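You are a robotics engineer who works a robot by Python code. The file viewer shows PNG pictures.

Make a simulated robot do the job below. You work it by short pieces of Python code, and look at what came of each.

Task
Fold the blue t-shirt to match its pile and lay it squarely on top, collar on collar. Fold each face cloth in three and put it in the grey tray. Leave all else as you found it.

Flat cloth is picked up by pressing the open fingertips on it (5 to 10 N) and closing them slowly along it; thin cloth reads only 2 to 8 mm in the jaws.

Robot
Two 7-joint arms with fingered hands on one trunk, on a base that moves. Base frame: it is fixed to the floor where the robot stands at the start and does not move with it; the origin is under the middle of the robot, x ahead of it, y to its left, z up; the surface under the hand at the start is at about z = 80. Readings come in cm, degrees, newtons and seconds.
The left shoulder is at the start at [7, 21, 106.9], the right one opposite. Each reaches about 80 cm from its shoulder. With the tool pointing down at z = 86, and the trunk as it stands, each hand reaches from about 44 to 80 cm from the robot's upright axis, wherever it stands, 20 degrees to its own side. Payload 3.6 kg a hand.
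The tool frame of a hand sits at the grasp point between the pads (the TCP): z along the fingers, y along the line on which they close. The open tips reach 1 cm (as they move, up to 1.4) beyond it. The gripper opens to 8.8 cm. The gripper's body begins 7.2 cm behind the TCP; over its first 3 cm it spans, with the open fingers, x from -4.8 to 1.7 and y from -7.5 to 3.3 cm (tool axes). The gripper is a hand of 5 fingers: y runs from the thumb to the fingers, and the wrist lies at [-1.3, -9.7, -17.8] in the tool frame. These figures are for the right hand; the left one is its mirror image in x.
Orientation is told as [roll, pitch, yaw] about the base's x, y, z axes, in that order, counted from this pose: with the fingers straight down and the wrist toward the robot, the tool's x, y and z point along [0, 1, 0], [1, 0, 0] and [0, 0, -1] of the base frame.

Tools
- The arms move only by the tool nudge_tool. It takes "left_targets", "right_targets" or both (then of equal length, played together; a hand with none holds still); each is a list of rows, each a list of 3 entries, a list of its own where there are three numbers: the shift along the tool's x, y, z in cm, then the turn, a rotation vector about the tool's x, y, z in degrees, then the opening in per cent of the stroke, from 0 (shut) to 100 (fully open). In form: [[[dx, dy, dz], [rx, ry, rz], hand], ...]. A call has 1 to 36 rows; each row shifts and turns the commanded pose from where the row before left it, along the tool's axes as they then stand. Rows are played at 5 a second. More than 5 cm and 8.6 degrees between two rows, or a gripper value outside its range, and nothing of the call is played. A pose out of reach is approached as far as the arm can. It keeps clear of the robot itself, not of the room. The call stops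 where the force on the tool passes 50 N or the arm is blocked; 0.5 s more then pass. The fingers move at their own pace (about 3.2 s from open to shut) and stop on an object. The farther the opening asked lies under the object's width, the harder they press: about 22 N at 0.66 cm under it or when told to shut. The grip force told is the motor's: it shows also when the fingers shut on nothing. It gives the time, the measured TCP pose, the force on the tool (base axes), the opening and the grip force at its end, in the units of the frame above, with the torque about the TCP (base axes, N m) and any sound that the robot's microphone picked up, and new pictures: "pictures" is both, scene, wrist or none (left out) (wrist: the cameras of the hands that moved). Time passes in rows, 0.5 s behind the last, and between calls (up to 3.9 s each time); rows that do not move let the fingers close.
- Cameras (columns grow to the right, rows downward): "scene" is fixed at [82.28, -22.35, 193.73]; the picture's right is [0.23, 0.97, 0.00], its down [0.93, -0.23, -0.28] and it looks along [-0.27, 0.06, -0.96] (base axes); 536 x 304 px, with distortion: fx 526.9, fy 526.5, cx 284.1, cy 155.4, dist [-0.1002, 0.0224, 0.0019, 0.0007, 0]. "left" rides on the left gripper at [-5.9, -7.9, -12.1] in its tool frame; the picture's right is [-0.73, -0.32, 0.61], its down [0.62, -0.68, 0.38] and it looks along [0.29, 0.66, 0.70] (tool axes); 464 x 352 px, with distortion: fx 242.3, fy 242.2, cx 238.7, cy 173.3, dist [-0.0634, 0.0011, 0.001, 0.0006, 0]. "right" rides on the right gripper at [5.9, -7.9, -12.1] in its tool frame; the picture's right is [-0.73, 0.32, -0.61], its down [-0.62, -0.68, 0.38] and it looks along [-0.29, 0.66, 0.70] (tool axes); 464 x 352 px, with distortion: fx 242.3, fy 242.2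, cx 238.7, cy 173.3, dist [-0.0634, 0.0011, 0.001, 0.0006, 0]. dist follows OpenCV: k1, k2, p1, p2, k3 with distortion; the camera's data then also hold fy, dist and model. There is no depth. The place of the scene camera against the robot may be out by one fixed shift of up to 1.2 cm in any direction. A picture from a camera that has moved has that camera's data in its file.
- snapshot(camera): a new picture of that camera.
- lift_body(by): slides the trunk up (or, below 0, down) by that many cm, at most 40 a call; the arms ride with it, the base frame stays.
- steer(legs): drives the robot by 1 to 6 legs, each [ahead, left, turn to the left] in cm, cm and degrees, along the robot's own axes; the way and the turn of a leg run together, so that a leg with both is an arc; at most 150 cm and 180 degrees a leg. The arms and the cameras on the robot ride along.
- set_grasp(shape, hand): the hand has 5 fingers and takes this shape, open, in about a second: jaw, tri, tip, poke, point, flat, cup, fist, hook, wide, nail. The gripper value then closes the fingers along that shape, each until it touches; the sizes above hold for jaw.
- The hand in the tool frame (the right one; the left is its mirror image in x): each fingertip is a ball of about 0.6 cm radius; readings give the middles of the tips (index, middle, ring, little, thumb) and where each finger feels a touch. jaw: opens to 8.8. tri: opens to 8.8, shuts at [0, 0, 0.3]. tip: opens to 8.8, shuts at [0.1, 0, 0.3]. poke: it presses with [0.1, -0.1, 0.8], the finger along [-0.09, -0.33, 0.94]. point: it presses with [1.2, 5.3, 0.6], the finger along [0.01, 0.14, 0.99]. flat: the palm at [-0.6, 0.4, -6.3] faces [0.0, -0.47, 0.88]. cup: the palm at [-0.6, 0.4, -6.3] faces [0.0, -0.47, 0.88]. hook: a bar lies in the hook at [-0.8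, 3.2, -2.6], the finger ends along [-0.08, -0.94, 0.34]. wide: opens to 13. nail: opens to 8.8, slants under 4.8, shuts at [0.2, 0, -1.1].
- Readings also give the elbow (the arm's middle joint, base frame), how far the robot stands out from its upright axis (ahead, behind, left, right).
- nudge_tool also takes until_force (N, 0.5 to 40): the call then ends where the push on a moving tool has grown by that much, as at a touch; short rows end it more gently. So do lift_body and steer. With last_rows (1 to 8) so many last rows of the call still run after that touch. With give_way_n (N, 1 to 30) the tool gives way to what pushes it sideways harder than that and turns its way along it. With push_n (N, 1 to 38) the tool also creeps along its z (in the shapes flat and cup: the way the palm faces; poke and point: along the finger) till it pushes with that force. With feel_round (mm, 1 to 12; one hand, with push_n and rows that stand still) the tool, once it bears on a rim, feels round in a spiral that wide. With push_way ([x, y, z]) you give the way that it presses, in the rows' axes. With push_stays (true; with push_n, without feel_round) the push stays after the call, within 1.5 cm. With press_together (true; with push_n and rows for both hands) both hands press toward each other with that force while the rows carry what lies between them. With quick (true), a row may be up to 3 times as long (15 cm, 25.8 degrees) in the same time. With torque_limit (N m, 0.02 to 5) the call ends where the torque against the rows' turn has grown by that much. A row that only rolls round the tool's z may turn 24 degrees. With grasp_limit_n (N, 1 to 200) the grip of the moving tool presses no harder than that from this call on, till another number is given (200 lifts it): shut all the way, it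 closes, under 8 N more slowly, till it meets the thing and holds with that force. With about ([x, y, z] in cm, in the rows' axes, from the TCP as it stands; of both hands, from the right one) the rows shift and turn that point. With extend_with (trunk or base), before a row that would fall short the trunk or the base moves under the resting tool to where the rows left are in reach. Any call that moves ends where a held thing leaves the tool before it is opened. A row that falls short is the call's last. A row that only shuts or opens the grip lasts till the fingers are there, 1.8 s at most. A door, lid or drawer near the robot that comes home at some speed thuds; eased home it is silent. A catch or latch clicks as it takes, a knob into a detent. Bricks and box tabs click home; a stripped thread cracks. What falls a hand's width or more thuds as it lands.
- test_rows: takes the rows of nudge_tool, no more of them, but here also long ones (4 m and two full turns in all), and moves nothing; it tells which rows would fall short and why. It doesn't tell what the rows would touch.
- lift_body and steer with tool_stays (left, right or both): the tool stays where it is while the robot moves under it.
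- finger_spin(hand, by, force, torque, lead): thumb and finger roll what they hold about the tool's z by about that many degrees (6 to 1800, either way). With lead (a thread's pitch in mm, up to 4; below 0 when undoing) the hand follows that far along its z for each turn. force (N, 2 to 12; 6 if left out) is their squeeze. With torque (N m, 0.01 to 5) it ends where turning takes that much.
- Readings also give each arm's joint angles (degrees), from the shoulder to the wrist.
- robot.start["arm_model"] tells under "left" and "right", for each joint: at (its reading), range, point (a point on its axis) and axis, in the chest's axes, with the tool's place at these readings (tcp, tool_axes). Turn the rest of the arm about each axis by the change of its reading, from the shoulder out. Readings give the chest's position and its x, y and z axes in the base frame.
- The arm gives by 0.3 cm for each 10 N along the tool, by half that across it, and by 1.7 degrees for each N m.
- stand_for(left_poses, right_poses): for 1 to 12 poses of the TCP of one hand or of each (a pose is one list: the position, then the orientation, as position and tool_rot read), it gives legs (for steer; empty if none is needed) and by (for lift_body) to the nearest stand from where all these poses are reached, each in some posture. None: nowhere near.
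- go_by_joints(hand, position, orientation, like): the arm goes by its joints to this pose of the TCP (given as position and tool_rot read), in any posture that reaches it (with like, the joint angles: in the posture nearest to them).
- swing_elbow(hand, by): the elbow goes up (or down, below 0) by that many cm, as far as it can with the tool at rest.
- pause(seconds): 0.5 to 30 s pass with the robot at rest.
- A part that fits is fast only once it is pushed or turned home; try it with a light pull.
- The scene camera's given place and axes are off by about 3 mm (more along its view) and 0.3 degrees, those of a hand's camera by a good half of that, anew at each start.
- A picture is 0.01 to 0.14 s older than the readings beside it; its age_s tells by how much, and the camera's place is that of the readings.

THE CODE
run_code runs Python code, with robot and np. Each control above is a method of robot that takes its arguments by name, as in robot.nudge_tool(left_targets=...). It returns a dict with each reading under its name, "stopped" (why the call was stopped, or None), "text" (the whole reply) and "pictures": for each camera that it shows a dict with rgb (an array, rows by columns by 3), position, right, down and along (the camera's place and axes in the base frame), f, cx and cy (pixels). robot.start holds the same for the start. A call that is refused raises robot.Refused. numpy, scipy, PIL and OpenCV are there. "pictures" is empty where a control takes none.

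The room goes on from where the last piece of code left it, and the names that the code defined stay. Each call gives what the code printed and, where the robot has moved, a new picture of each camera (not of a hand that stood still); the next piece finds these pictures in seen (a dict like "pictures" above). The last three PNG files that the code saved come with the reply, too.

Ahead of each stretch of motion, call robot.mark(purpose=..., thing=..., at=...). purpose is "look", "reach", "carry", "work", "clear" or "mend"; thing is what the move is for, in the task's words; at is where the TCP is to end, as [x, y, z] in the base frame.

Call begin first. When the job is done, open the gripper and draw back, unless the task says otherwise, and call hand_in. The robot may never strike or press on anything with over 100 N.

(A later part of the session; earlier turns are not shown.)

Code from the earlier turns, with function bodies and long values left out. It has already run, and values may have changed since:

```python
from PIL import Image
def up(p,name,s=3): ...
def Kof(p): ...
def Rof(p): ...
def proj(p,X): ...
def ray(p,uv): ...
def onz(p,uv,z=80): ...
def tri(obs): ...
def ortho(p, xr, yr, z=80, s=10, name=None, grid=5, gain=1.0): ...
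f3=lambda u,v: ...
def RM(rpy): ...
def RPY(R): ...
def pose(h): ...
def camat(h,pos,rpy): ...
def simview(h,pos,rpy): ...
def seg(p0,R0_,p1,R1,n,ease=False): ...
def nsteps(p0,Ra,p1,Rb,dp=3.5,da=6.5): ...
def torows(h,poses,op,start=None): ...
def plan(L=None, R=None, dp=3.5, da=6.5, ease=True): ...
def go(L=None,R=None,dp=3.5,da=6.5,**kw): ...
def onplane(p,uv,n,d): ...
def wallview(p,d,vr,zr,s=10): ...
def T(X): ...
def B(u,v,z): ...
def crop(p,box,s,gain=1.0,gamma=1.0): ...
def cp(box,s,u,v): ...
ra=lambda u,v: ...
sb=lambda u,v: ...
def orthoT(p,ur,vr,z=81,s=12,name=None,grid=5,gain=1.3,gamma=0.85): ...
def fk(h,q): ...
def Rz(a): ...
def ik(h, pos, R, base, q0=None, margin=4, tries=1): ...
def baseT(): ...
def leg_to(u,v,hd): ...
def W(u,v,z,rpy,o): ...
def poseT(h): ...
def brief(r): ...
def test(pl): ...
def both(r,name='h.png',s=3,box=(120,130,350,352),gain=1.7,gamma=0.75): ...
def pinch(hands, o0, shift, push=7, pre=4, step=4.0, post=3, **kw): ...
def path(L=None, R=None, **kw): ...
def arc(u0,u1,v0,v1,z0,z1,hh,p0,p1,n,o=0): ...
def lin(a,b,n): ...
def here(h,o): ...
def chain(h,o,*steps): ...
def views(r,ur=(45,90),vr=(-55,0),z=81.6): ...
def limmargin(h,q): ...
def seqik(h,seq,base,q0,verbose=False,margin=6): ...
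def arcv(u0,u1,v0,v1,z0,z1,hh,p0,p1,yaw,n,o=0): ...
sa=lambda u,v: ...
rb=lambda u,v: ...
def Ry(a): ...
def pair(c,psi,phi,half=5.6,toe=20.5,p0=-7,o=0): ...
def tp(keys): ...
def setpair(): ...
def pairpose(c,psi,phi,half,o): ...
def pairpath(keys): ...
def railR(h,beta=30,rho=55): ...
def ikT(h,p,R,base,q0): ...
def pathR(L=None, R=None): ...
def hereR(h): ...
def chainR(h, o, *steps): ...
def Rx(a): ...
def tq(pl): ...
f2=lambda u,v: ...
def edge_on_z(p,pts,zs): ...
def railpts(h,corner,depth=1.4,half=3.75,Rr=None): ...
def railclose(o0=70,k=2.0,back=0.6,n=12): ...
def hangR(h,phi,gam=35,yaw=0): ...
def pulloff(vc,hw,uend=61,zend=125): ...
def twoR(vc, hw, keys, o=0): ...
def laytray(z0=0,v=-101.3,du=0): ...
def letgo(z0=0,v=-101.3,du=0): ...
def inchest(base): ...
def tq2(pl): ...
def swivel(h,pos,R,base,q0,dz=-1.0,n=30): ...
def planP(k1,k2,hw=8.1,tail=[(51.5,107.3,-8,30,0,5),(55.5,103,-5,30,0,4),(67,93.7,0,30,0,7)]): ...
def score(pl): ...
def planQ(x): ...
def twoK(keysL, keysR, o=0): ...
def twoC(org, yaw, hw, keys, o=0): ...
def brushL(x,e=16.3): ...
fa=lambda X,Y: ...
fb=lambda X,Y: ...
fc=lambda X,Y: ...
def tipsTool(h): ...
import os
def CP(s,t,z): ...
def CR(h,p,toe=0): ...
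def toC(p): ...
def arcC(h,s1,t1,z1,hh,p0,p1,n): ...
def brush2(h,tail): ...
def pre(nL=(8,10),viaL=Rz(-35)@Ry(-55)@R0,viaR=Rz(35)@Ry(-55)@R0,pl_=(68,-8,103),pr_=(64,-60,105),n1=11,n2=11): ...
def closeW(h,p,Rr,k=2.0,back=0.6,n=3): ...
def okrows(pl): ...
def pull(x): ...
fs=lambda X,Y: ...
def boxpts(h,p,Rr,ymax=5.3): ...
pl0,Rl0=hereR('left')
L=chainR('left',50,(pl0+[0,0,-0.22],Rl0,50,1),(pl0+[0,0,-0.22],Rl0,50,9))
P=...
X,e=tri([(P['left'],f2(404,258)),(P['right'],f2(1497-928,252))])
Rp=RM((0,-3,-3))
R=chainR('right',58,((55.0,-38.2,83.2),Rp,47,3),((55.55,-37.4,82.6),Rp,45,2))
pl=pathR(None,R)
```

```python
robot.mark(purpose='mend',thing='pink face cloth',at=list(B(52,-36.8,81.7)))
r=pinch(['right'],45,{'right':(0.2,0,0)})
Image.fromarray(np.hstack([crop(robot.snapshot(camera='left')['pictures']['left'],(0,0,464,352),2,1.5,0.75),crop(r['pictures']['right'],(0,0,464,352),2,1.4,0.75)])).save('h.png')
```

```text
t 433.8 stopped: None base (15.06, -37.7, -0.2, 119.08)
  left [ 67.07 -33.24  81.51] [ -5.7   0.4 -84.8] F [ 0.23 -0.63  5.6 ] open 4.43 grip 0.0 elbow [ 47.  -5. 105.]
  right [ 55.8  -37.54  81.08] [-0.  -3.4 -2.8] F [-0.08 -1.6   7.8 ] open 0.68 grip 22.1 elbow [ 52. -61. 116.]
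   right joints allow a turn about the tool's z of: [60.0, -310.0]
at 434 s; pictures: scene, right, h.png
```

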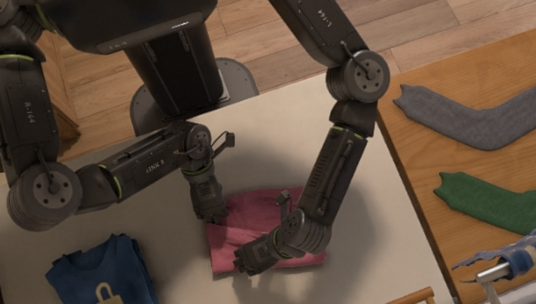

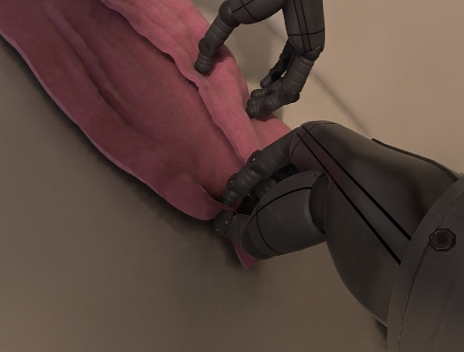

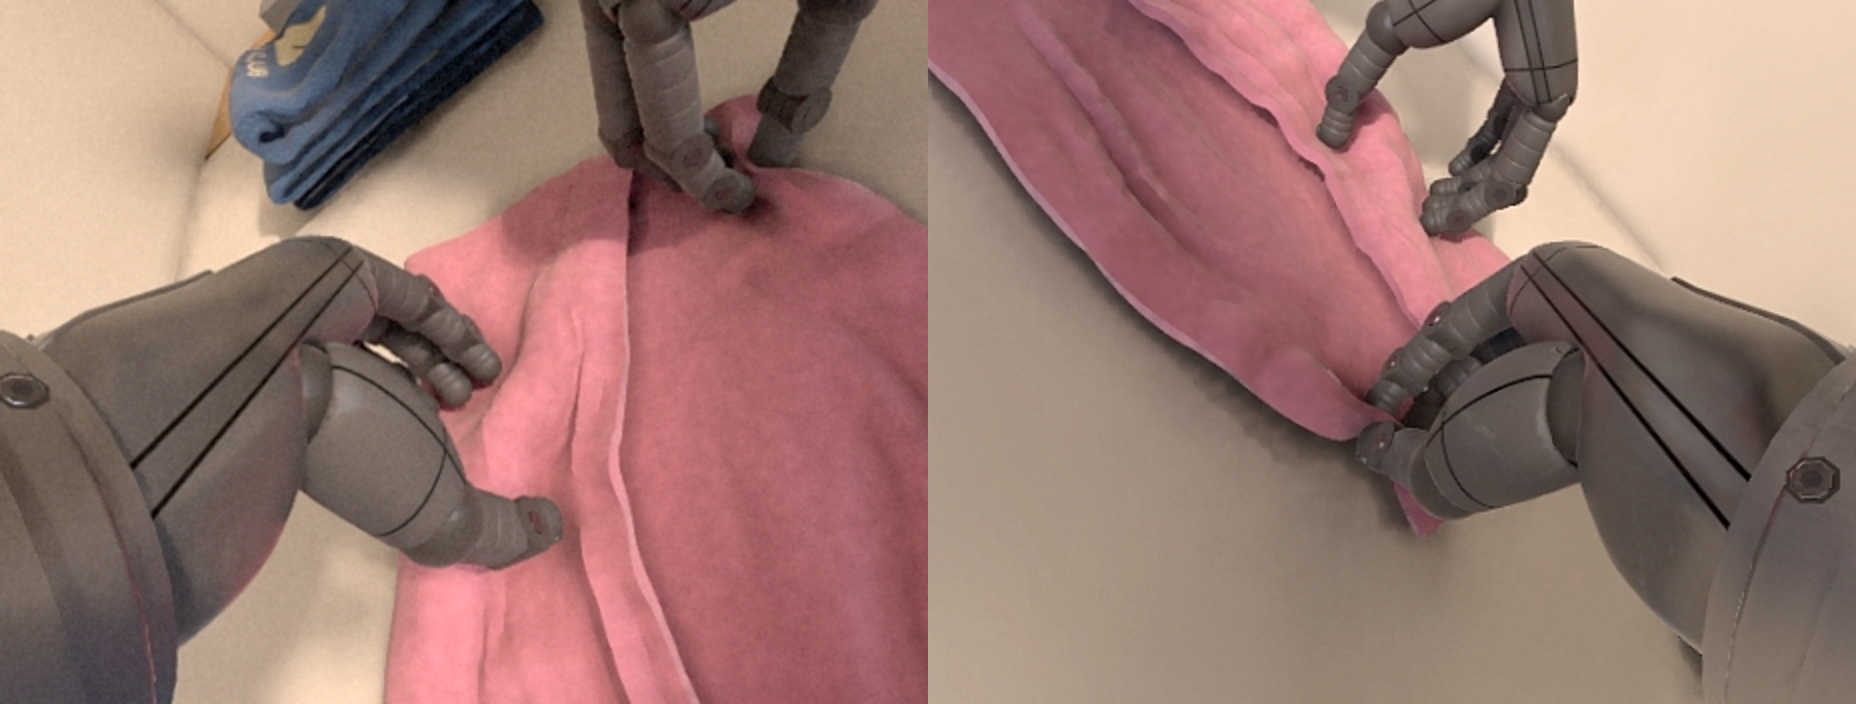

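```python
R=chainR('right',0,((55.5,-37.45,81.8),RM((0,-3,-4)),0,2),((53.3,-36.9,81.9),RM((0,-3,-10)),0,6))
pl=pathR(None,R)
if tq(pl):
    r=brief(robot.nudge_tool(**pl,pictures='both'))
    P={c:robot.snapshot(camera=c)['pictures'][c] for c in('left','right','scene')}
    both(P,box=(0,0,464,352),s=2,gain=1.4)
    orthoT(P['scene'],(48,88),(-52,-8),z=81,s=20,name='o.png')
```

```text
['every row is in reach']
t 436.1 stopped: None base (15.06, -37.7, -0.2, 119.06)
  left [ 67.05 -33.24  81.5 ] [ -5.8   0.3 -85. ] F [-1.8  -0.81  6.5 ] open 4.37 grip 0.1 elbow [ 47.  -5. 105.]
  right [ 53.38 -36.83  81.67] [  0.   -2.8 -10.3] F [ 2.83  0.09 -0.4 ] open 0.61 grip 22.0 elbow [ 52. -56. 119.]
   right joints allow a turn about the tool's z of: [40.0, -310.0]
at 436 s; pictures: scene, right, h.png, o.png
```

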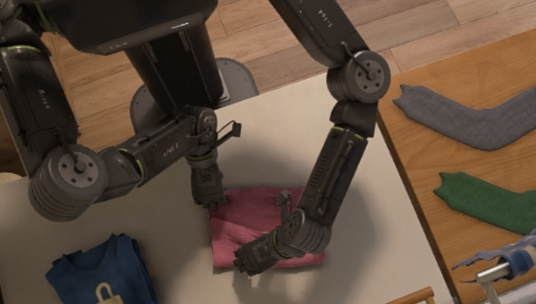

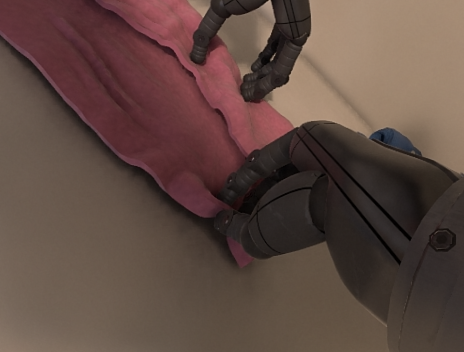

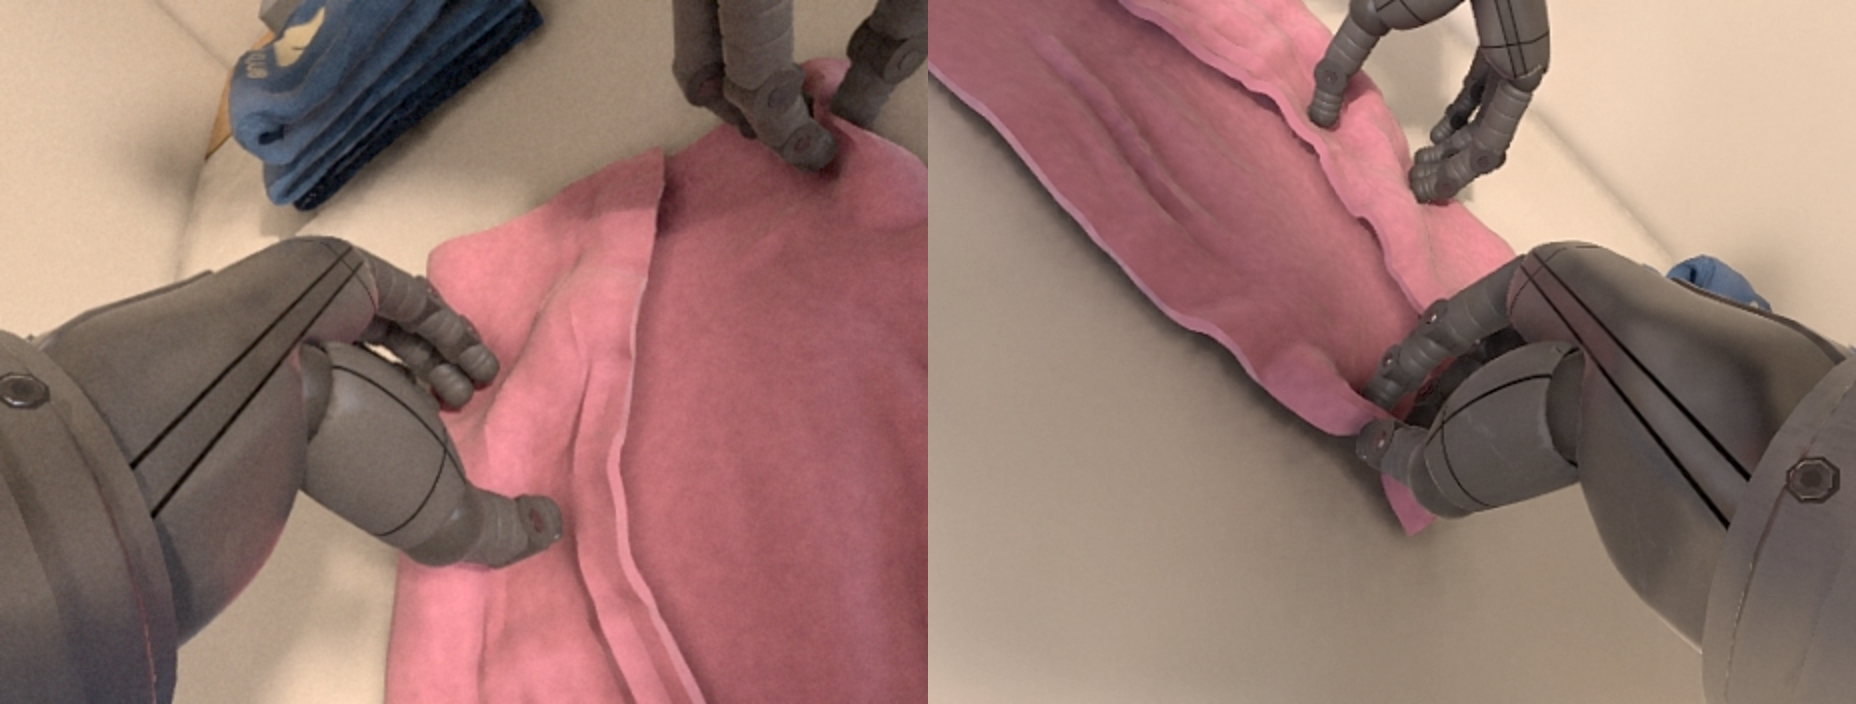

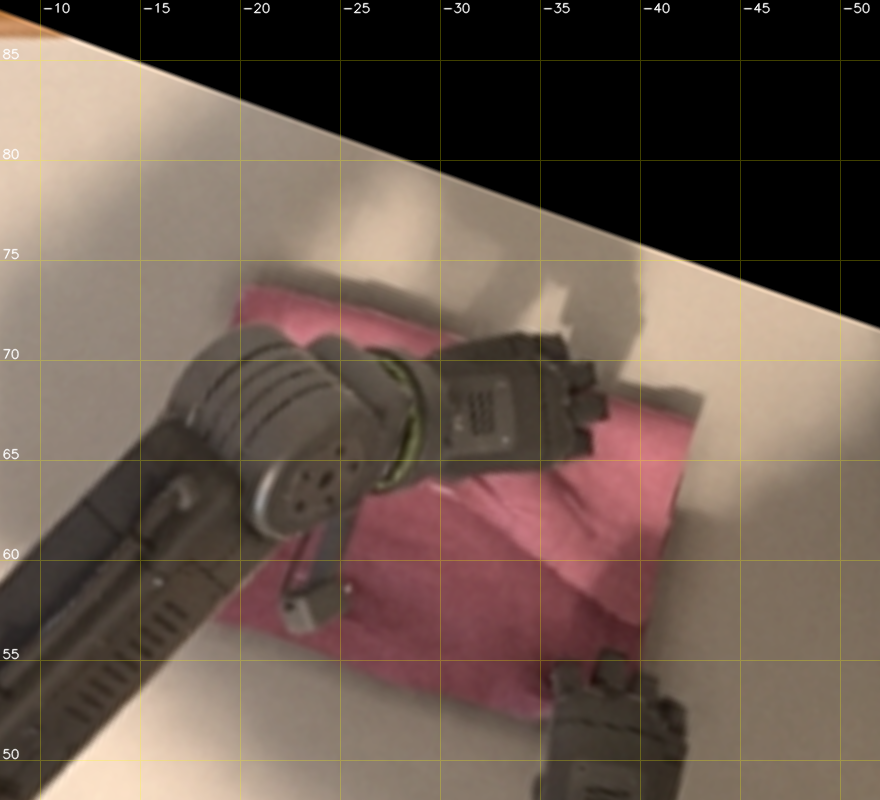

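```python
yw=-16
L=chainR('left',50,((67,-32.8,84.5),RM((0,0,-80)),50,2),((63,-25,87),RM((0,-2,-45)),47,5),((58.2,-19.5,85.5),RM((0,-3,-16)),45,5))
R=chainR('right',0,((53.6,-36.9,81.7),RM((0,-3,-14)),0,3),((53.6,-36.9,81.7),RM((0,-3,-14)),0,9))
pl=pathR(L,R); print(okrows(pl))
if tq(pl):
    robot.mark(purpose='reach',thing='pink face cloth',at=list(B(58.1,-19.4,81.3)))
    r=brief(robot.nudge_tool(**pl,pictures='both'))
    P=r['pictures']
    both(P,box=(0,0,464,352),s=2,gain=1.4)
    orthoT(P['scene'],(45,80),(-48,-12),z=81,s=22,name='o3.png')
    orthoT(P['left'],(45,80),(-48,-12),z=80.7,s=22,name='o1.png',gain=1.5,gamma=.8)
    Image.fromarray(np.hstack([np.array(Image.open('o1.png')),np.array(Image.open('o3.png'))])).save('o.png'); os.remove('o1.png'); os.remove('o3.png')
```

```text
True
['every row is in reach']
t 439.1 stopped: None base (15.06, -37.7, -0.2, 119.09)
  left [ 58.12 -19.39  85.33] [  0.2  -2.9 -15.7] F [ 0.39 -0.14 -0.4 ] open 3.93 grip 0.0 elbow [ 33.   9. 107.]
  right [ 53.56 -36.85  81.67] [ -0.1  -2.6 -13.8] F [-0.4   0.04 -0.2 ] open 0.61 grip 22.0 elbow [ 52. -55. 119.]
   left joints allow a turn about the tool's z of: [230.0, -20.0] | right joints allow a turn about the tool's z of: [40.0, -320.0]
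at 439 s; pictures: scene, right, left, h.png, o.png
```

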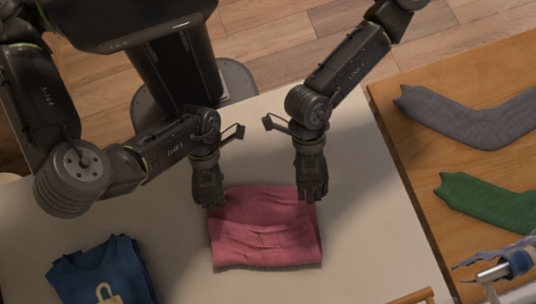

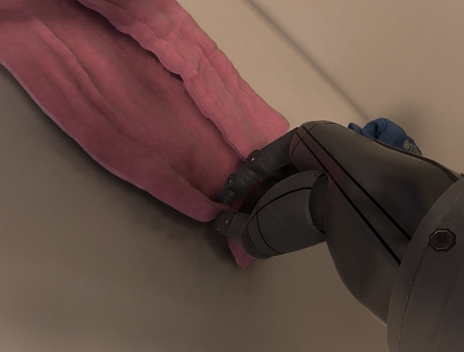

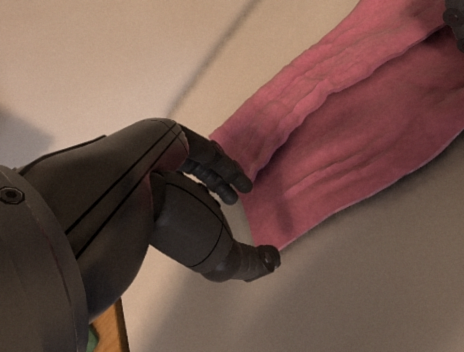

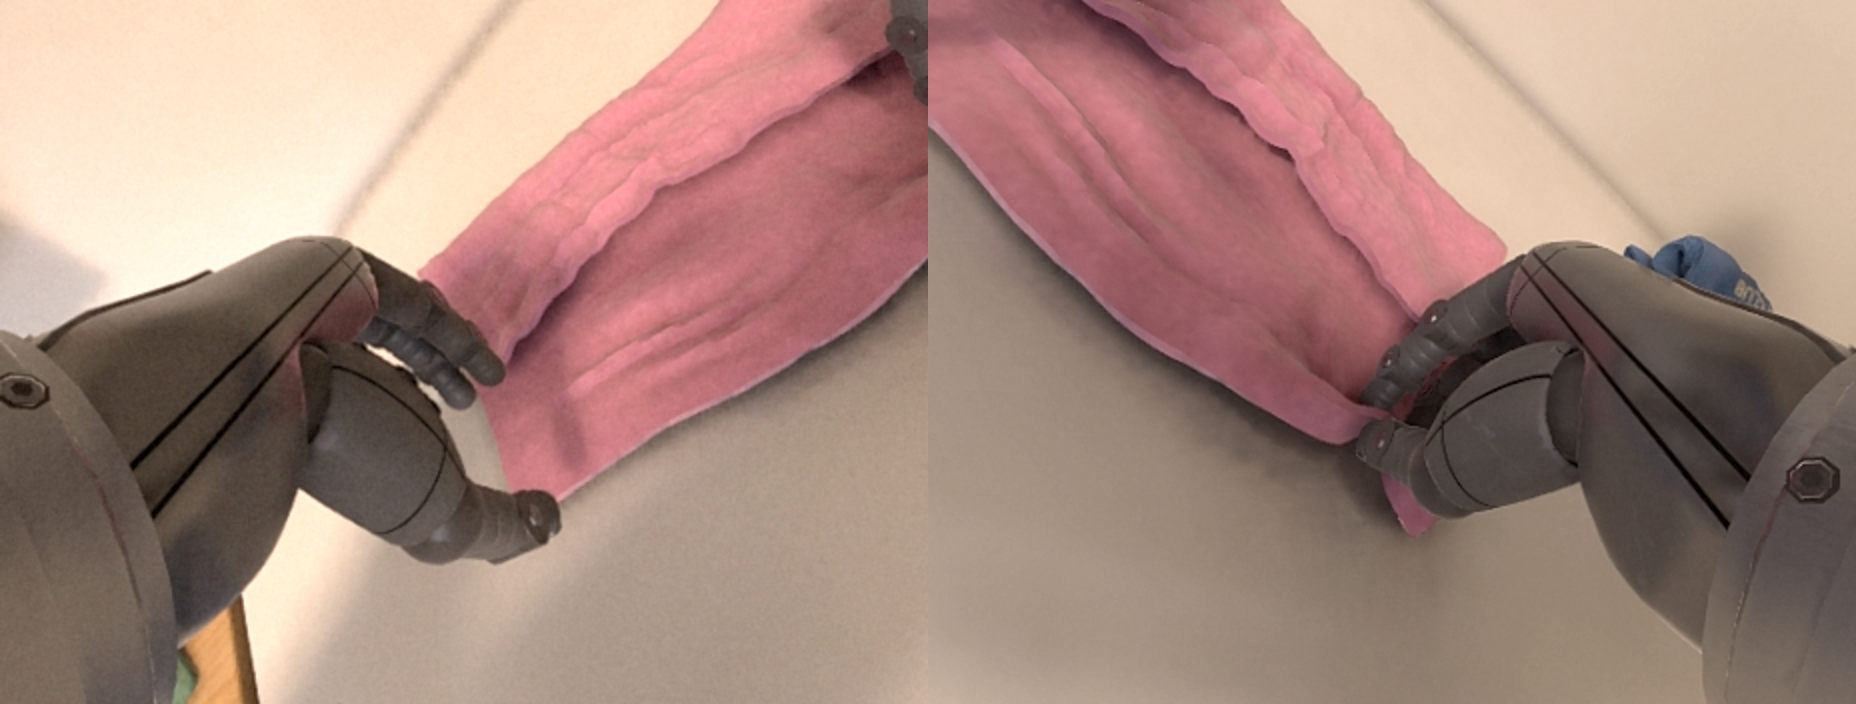

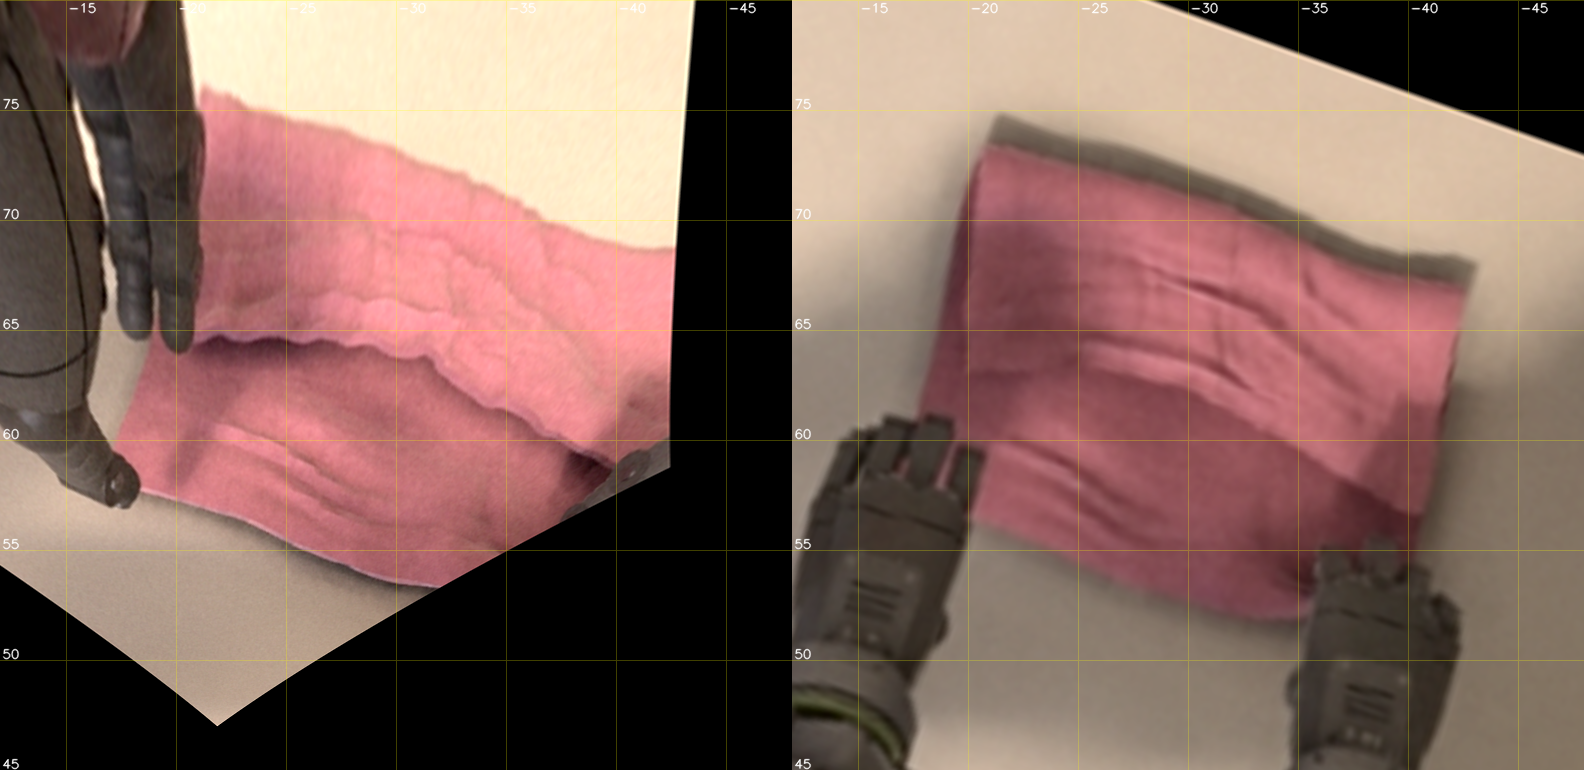

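```python
org=(54.0,-27.2); yw=-16
Rp=RM((0,-3,-16))
r=brief(robot.nudge_tool(**pathR(chainR('left',45,((58.0,-19.7,82.6),Rp,45,2)),None)))
r=brief(robot.nudge_tool(**pathR(chainR('left',45,((58.0,-19.7,81.3),Rp,45,3)),None),until_force=5))
robot.mark(purpose='work',thing='pink face cloth',at=list(B(59.4,-20.1,81.1)))
r=pinch(['left'],45,{'left':tuple(Rz(yw)@np.array([1.5,0,0]))})
P={c:robot.snapshot(camera=c)['pictures'][c] for c in('left','right','scene')}
both(P,box=(0,0,464,352),s=2,gain=1.4)
print(toC(poseT('left')[0]),toC(poseT('right')[0]))
```

```text
t 440.0 stopped: None base (15.06, -37.7, -0.2, 119.09)
  left [ 57.99 -19.71  82.62] [  0.   -2.9 -16.3] F [ 0.24 -0.53  0.  ] open 3.93 grip 0.0 elbow [ 33.   9. 106.]
  right [ 53.55 -36.84  81.67] [ -0.2  -2.6 -13.8] F [-0.34 -0.36 -0.1 ] open 0.61 grip 21.9 elbow [ 52. -55. 119.]
   left joints allow a turn about the tool's z of: [230.0, -30.0]
t 441.1 stopped: None base (15.06, -37.7, -0.2, 119.09)
  left [ 58.04 -19.82  81.3 ] [ -0.2  -3.3 -15.8] F [ 0.3  -0.03  0.1 ] open 3.93 grip 0.0 elbow [ 33.   8. 106.]
  right [ 53.56 -36.85  81.67] [ -0.2  -2.6 -13.8] F [-0.33 -0.27 -0.2 ] open 0.61 grip 21.7 elbow [ 52. -55. 119.]
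   left joints allow a turn about the tool's z of: [230.0, -30.0]
t 445.5 stopped: None base (15.06, -37.7, -0.2, 119.09)
  left [ 59.53 -20.15  81.07] [ -0.2  -3.6 -15.8] F [1.34 1.16 8.9 ] open 0.4 grip 21.8 elbow [ 34.   8. 105.]
  right [ 53.54 -36.85  81.68] [ -0.1  -2.7 -13.8] F [-0.28  0.23  0.1 ] open 0.61 grip 22.6 elbow [ 52. -55. 119.]
   left joints allow a turn about the tool's z of: [220.0, -30.0]
[ 3.37253382  8.30116953 81.07      ] [ 2.2177201  -9.40296855 81.68      ]
at 446 s; pictures: scene, left, h.png
```

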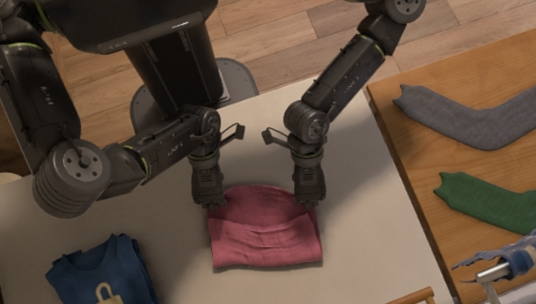

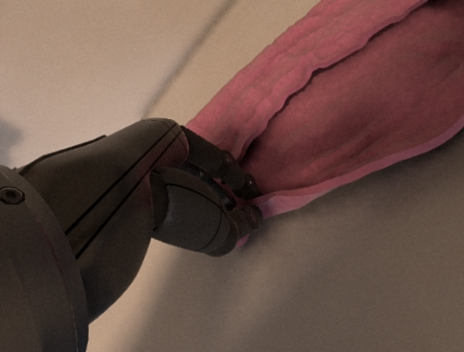

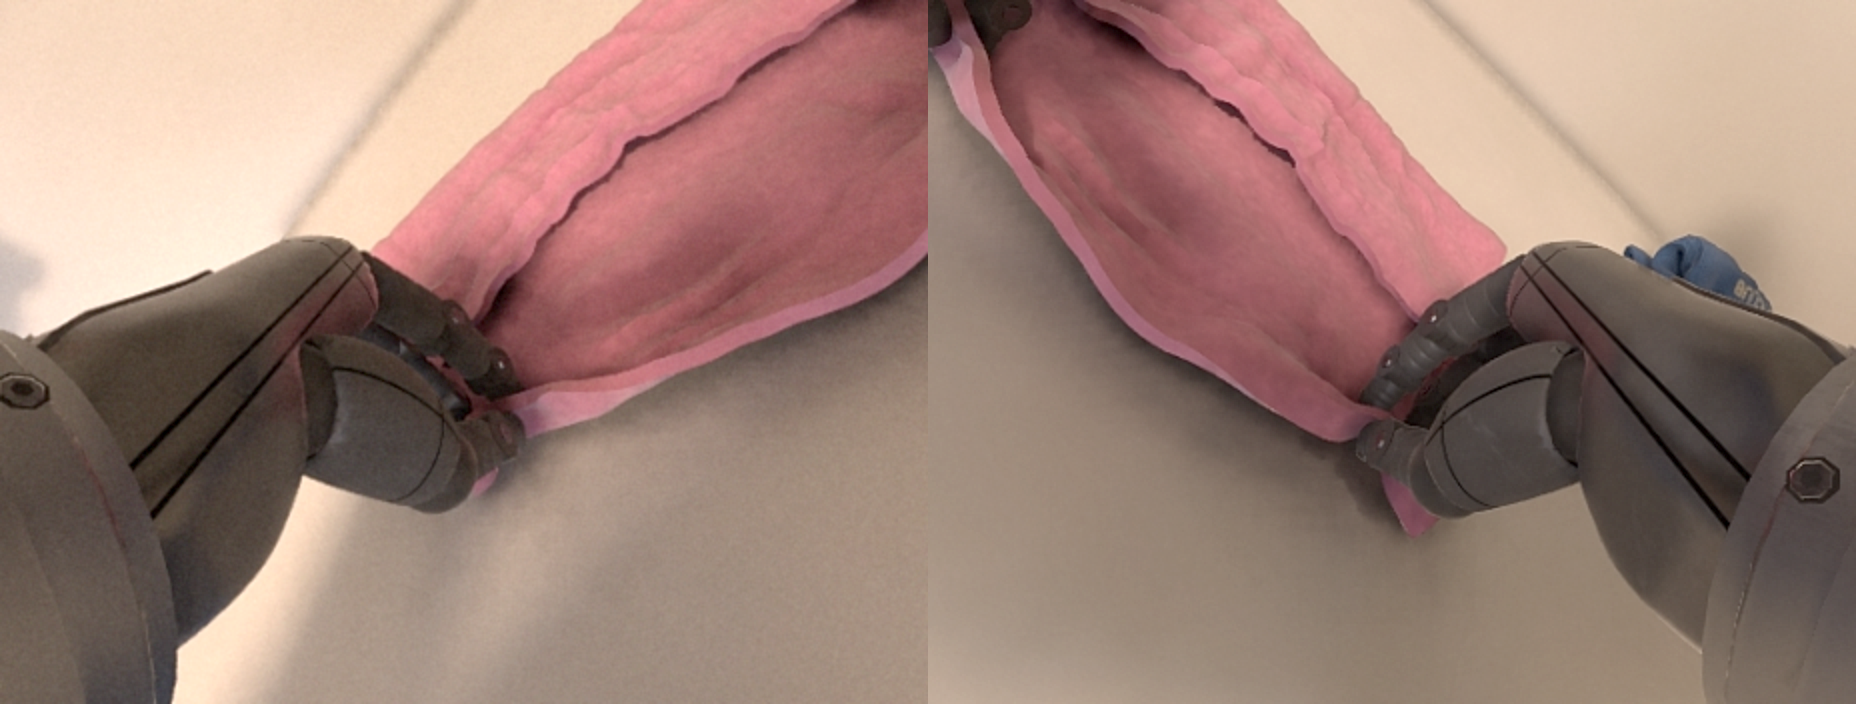

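```python
L=arcC('left',13.5,9.2,83.1,3.1,-3,15,14); R=arcC('right',14.2,-9.1,83.1,3.3,-3,15,14)
pl=pathR(L,R); print(okrows(pl))
if tq(pl):
    robot.mark(purpose='work',thing='pink face cloth',at=list(B(*R[-1][0])))
    r=brief(robot.nudge_tool(**pl,pictures='both'))
    print(r['left_joint angles'],r['right_joint angles'])
    both(r,box=(0,0,464,352),s=2,gain=1.4)
    orthoT(r['pictures']['scene'],(45,80),(-48,-12),z=81.3,s=22,name='o.png',gain=1.4)
```

```text
True
['every row is in reach']
t 448.9 stopped: None base (15.06, -37.7, -0.2, 119.13)
  left [ 69.49 -22.17  82.65] [ -0.1  15.2 -16.2] F [ 0.59 -0.17  0.3 ] open 0.11 grip 22.2 elbow [ 44.   0. 106.]
  right [ 65.14 -39.95  83.1 ] [ -0.1  14.7 -16.2] F [-0.23  0.63  0.5 ] open 0.53 grip 22.1 elbow [ 52. -63. 119.]
   left joints allow a turn about the tool's z of: [80.0, -90.0] | right joints allow a turn about the tool's z of: [60.0, -50.0]
[56.2, 38.8, -71.4, 90.2, 52.0, -67.9, 34.6] [92.4, 12.4, -123.6, 92.6, 65.5, -61.6, 108.5]
at 449 s; pictures: scene, right, left, h.png, o.png
```

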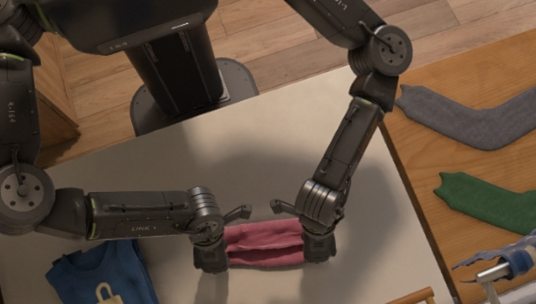

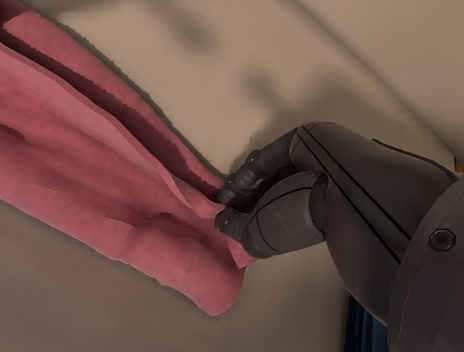

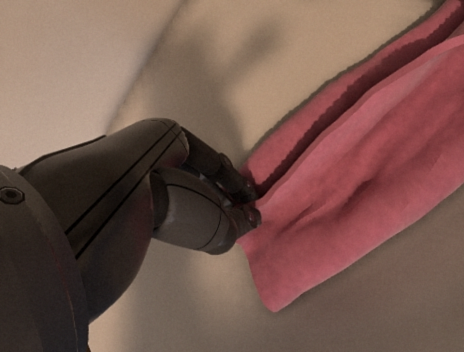

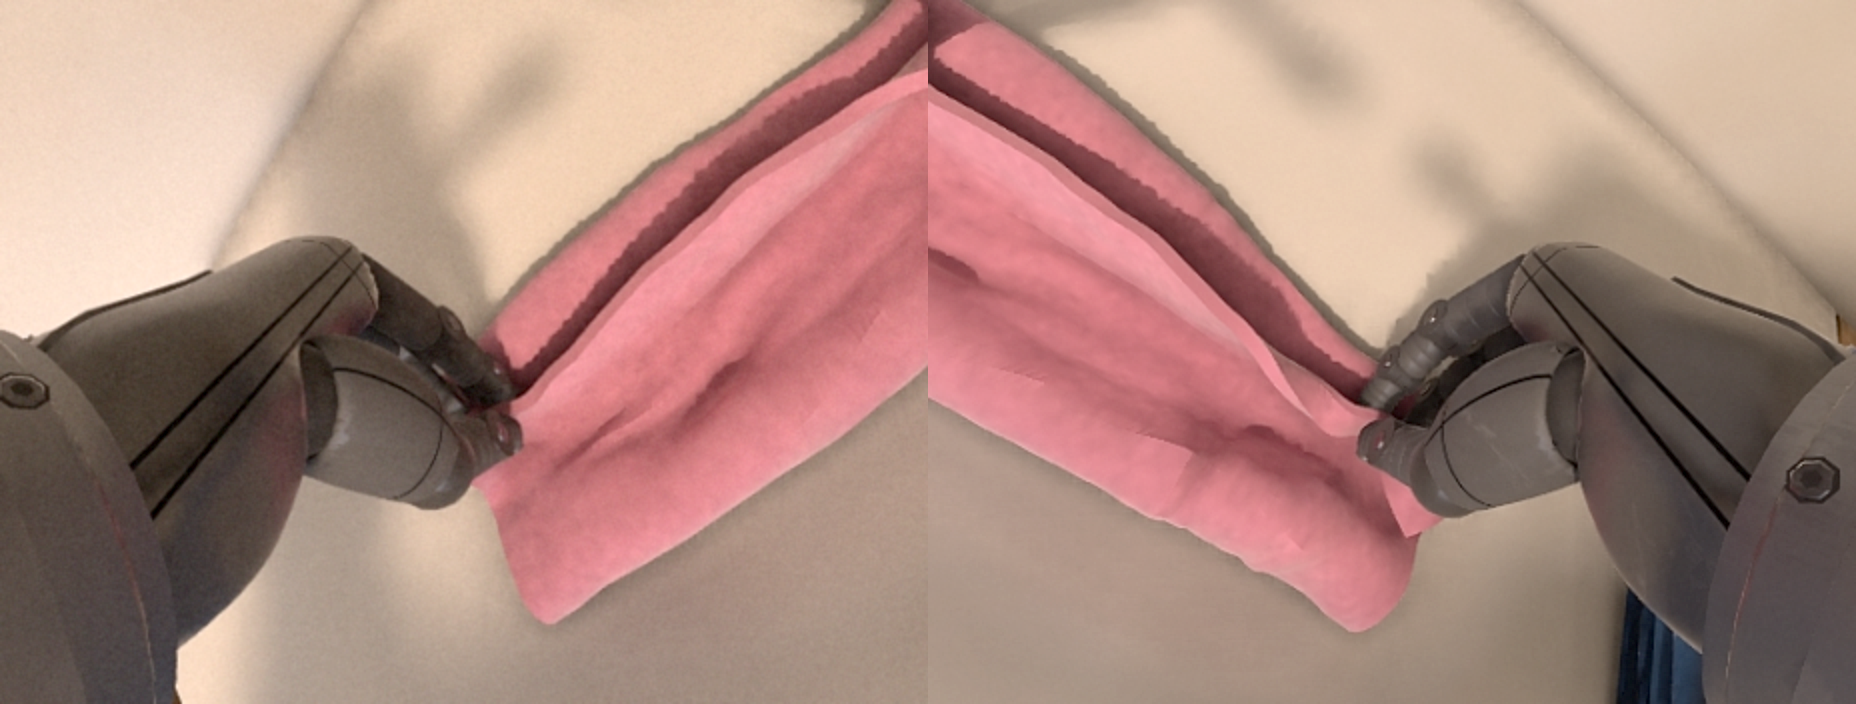

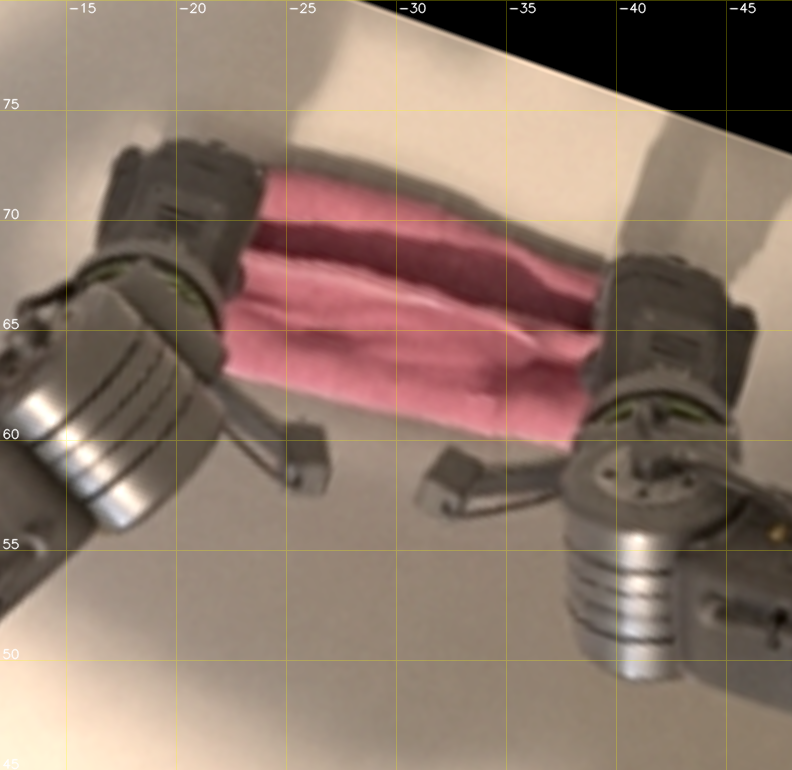

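```python
def brush3(h):
    s0,t0,z0=toC(poseT(h)[0])
    return chainR(h,0,(CP(s0+0.4,t0,83.0),CR(h,13),20,3),(CP(s0+2.3,t0,83.0),CR(h,7),45,4),(CP(s0+6.5,t0,83.05),CR(h,0),45,5))
pl=pathR(brush3('left'),brush3('right'))
if tq(pl):
    r=brief(robot.nudge_tool(**pl,pictures='both'))
    both(r,box=(0,0,464,352),s=2,gain=1.4)
    orthoT(r['pictures']['scene'],(45,80),(-48,-12),z=81.3,s=22,name='o.png',gain=1.4)
```

```text
['every row is in reach']
t 452.3 stopped: None base (15.06, -37.7, -0.2, 118.99)
  left [ 75.71 -23.98  83.05] [  0.2   0.4 -16. ] F [ 0.5  -0.05 -0.4 ] open 3.72 grip 0.1 elbow [ 44.  -2. 104.]
  right [ 71.4  -41.71  83.01] [  0.    0.5 -16. ] F [-0.85  0.5  -0.6 ] open 3.76 grip 0.2 elbow [ 52. -63. 116.]
   left joints allow a turn about the tool's z of: [80.0, -40.0] | right joints allow a turn about the tool's z of: [70.0, -60.0]
at 452 s; pictures: scene, right, left, h.png, o.png
```

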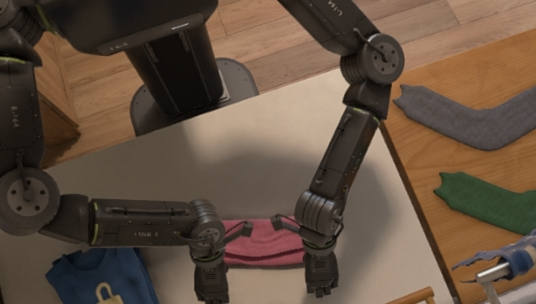

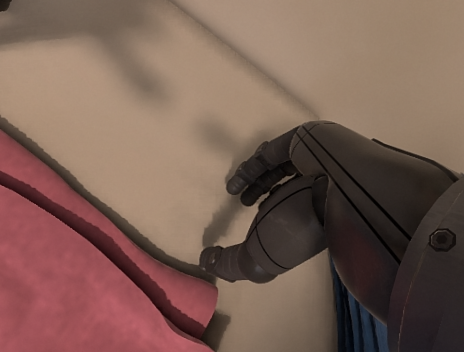

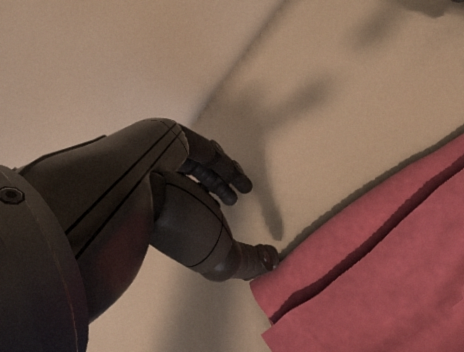

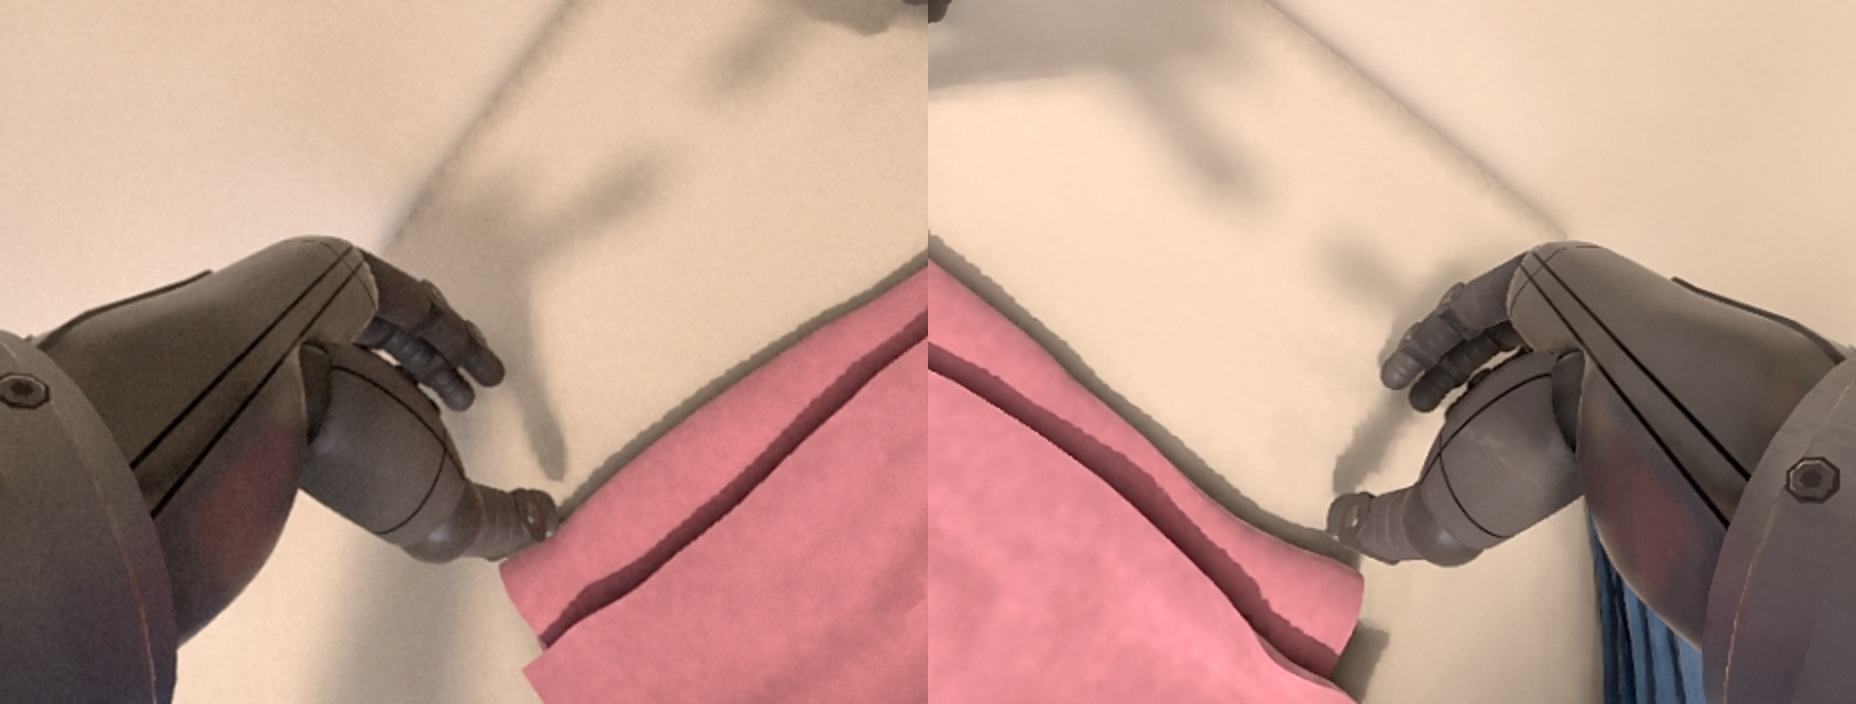

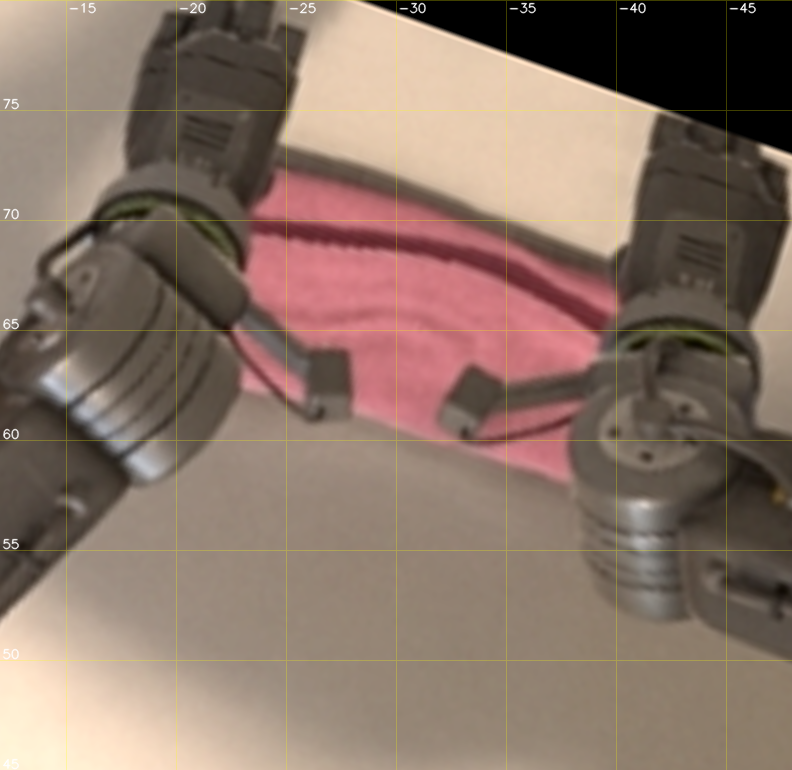

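```python
L=chainR('left',45,(CP(19.5,10.5,88),CR('left',-5),45,3),(np.array([60,-14,98]),RM((0,-15,-5)),60,11))
R=chainR('right',45,(CP(20,-9.6,87.5),RM((0,-3,-2)),48,3),(CP(12.6,-9.6,89),RM((0,-6,73)),55,11))
pl=pathR(L,R); print(okrows(pl))
if tq(pl):
    robot.mark(purpose='reach',thing='pink face cloth',at=list(B(*CP(12.6,-9.6,81.4))))
    r=brief(robot.nudge_tool(**pl,pictures='both'))
    print(r['left_joint angles'],r['right_joint angles'])
    both(r,box=(0,0,464,352),s=2,gain=1.4)
    P=r['pictures']
    orthoT(P['scene'],(45,80),(-48,-12),z=81.5,s=22,name='o3.png')
    orthoT(P['right'],(45,80),(-48,-12),z=81.5,s=22,name='o1.png',gain=1.3,gamma=.8)
    Image.fromarray(np.hstack([np.array(Image.open('o1.png')),np.array(Image.open('o3.png'))])).save('o.png'); os.remove('o1.png'); os.remove('o3.png')
```

```text
True
['every row is in reach']
t 455.6 stopped: None base (15.06, -37.7, -0.2, 119.08)
  left [ 59.92 -13.95  97.93] [ -0.2 -15.2  -4.8] F [-0.17 -0.59 -0.4 ] open 5.34 grip 0.1 elbow [ 29.  13. 114.]
  right [ 63.44 -39.88  88.98] [-0.2 -6.  73.2] F [-0.21 -0.08  0.1 ] open 4.77 grip 0.1 elbow [ 50. -68. 128.]
   left joints allow a turn about the tool's z of: [240.0, -20.0] | right joints allow a turn about the tool's z of: [190.0, 0.0]
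[44.8, 77.8, -57.8, 141.2, 27.7, -63.2, 68.5] [111.4, 19.1, -146.6, 102.2, 44.9, 6.5, 55.3]
at 456 s; pictures: scene, right, left, h.png, o.png
```

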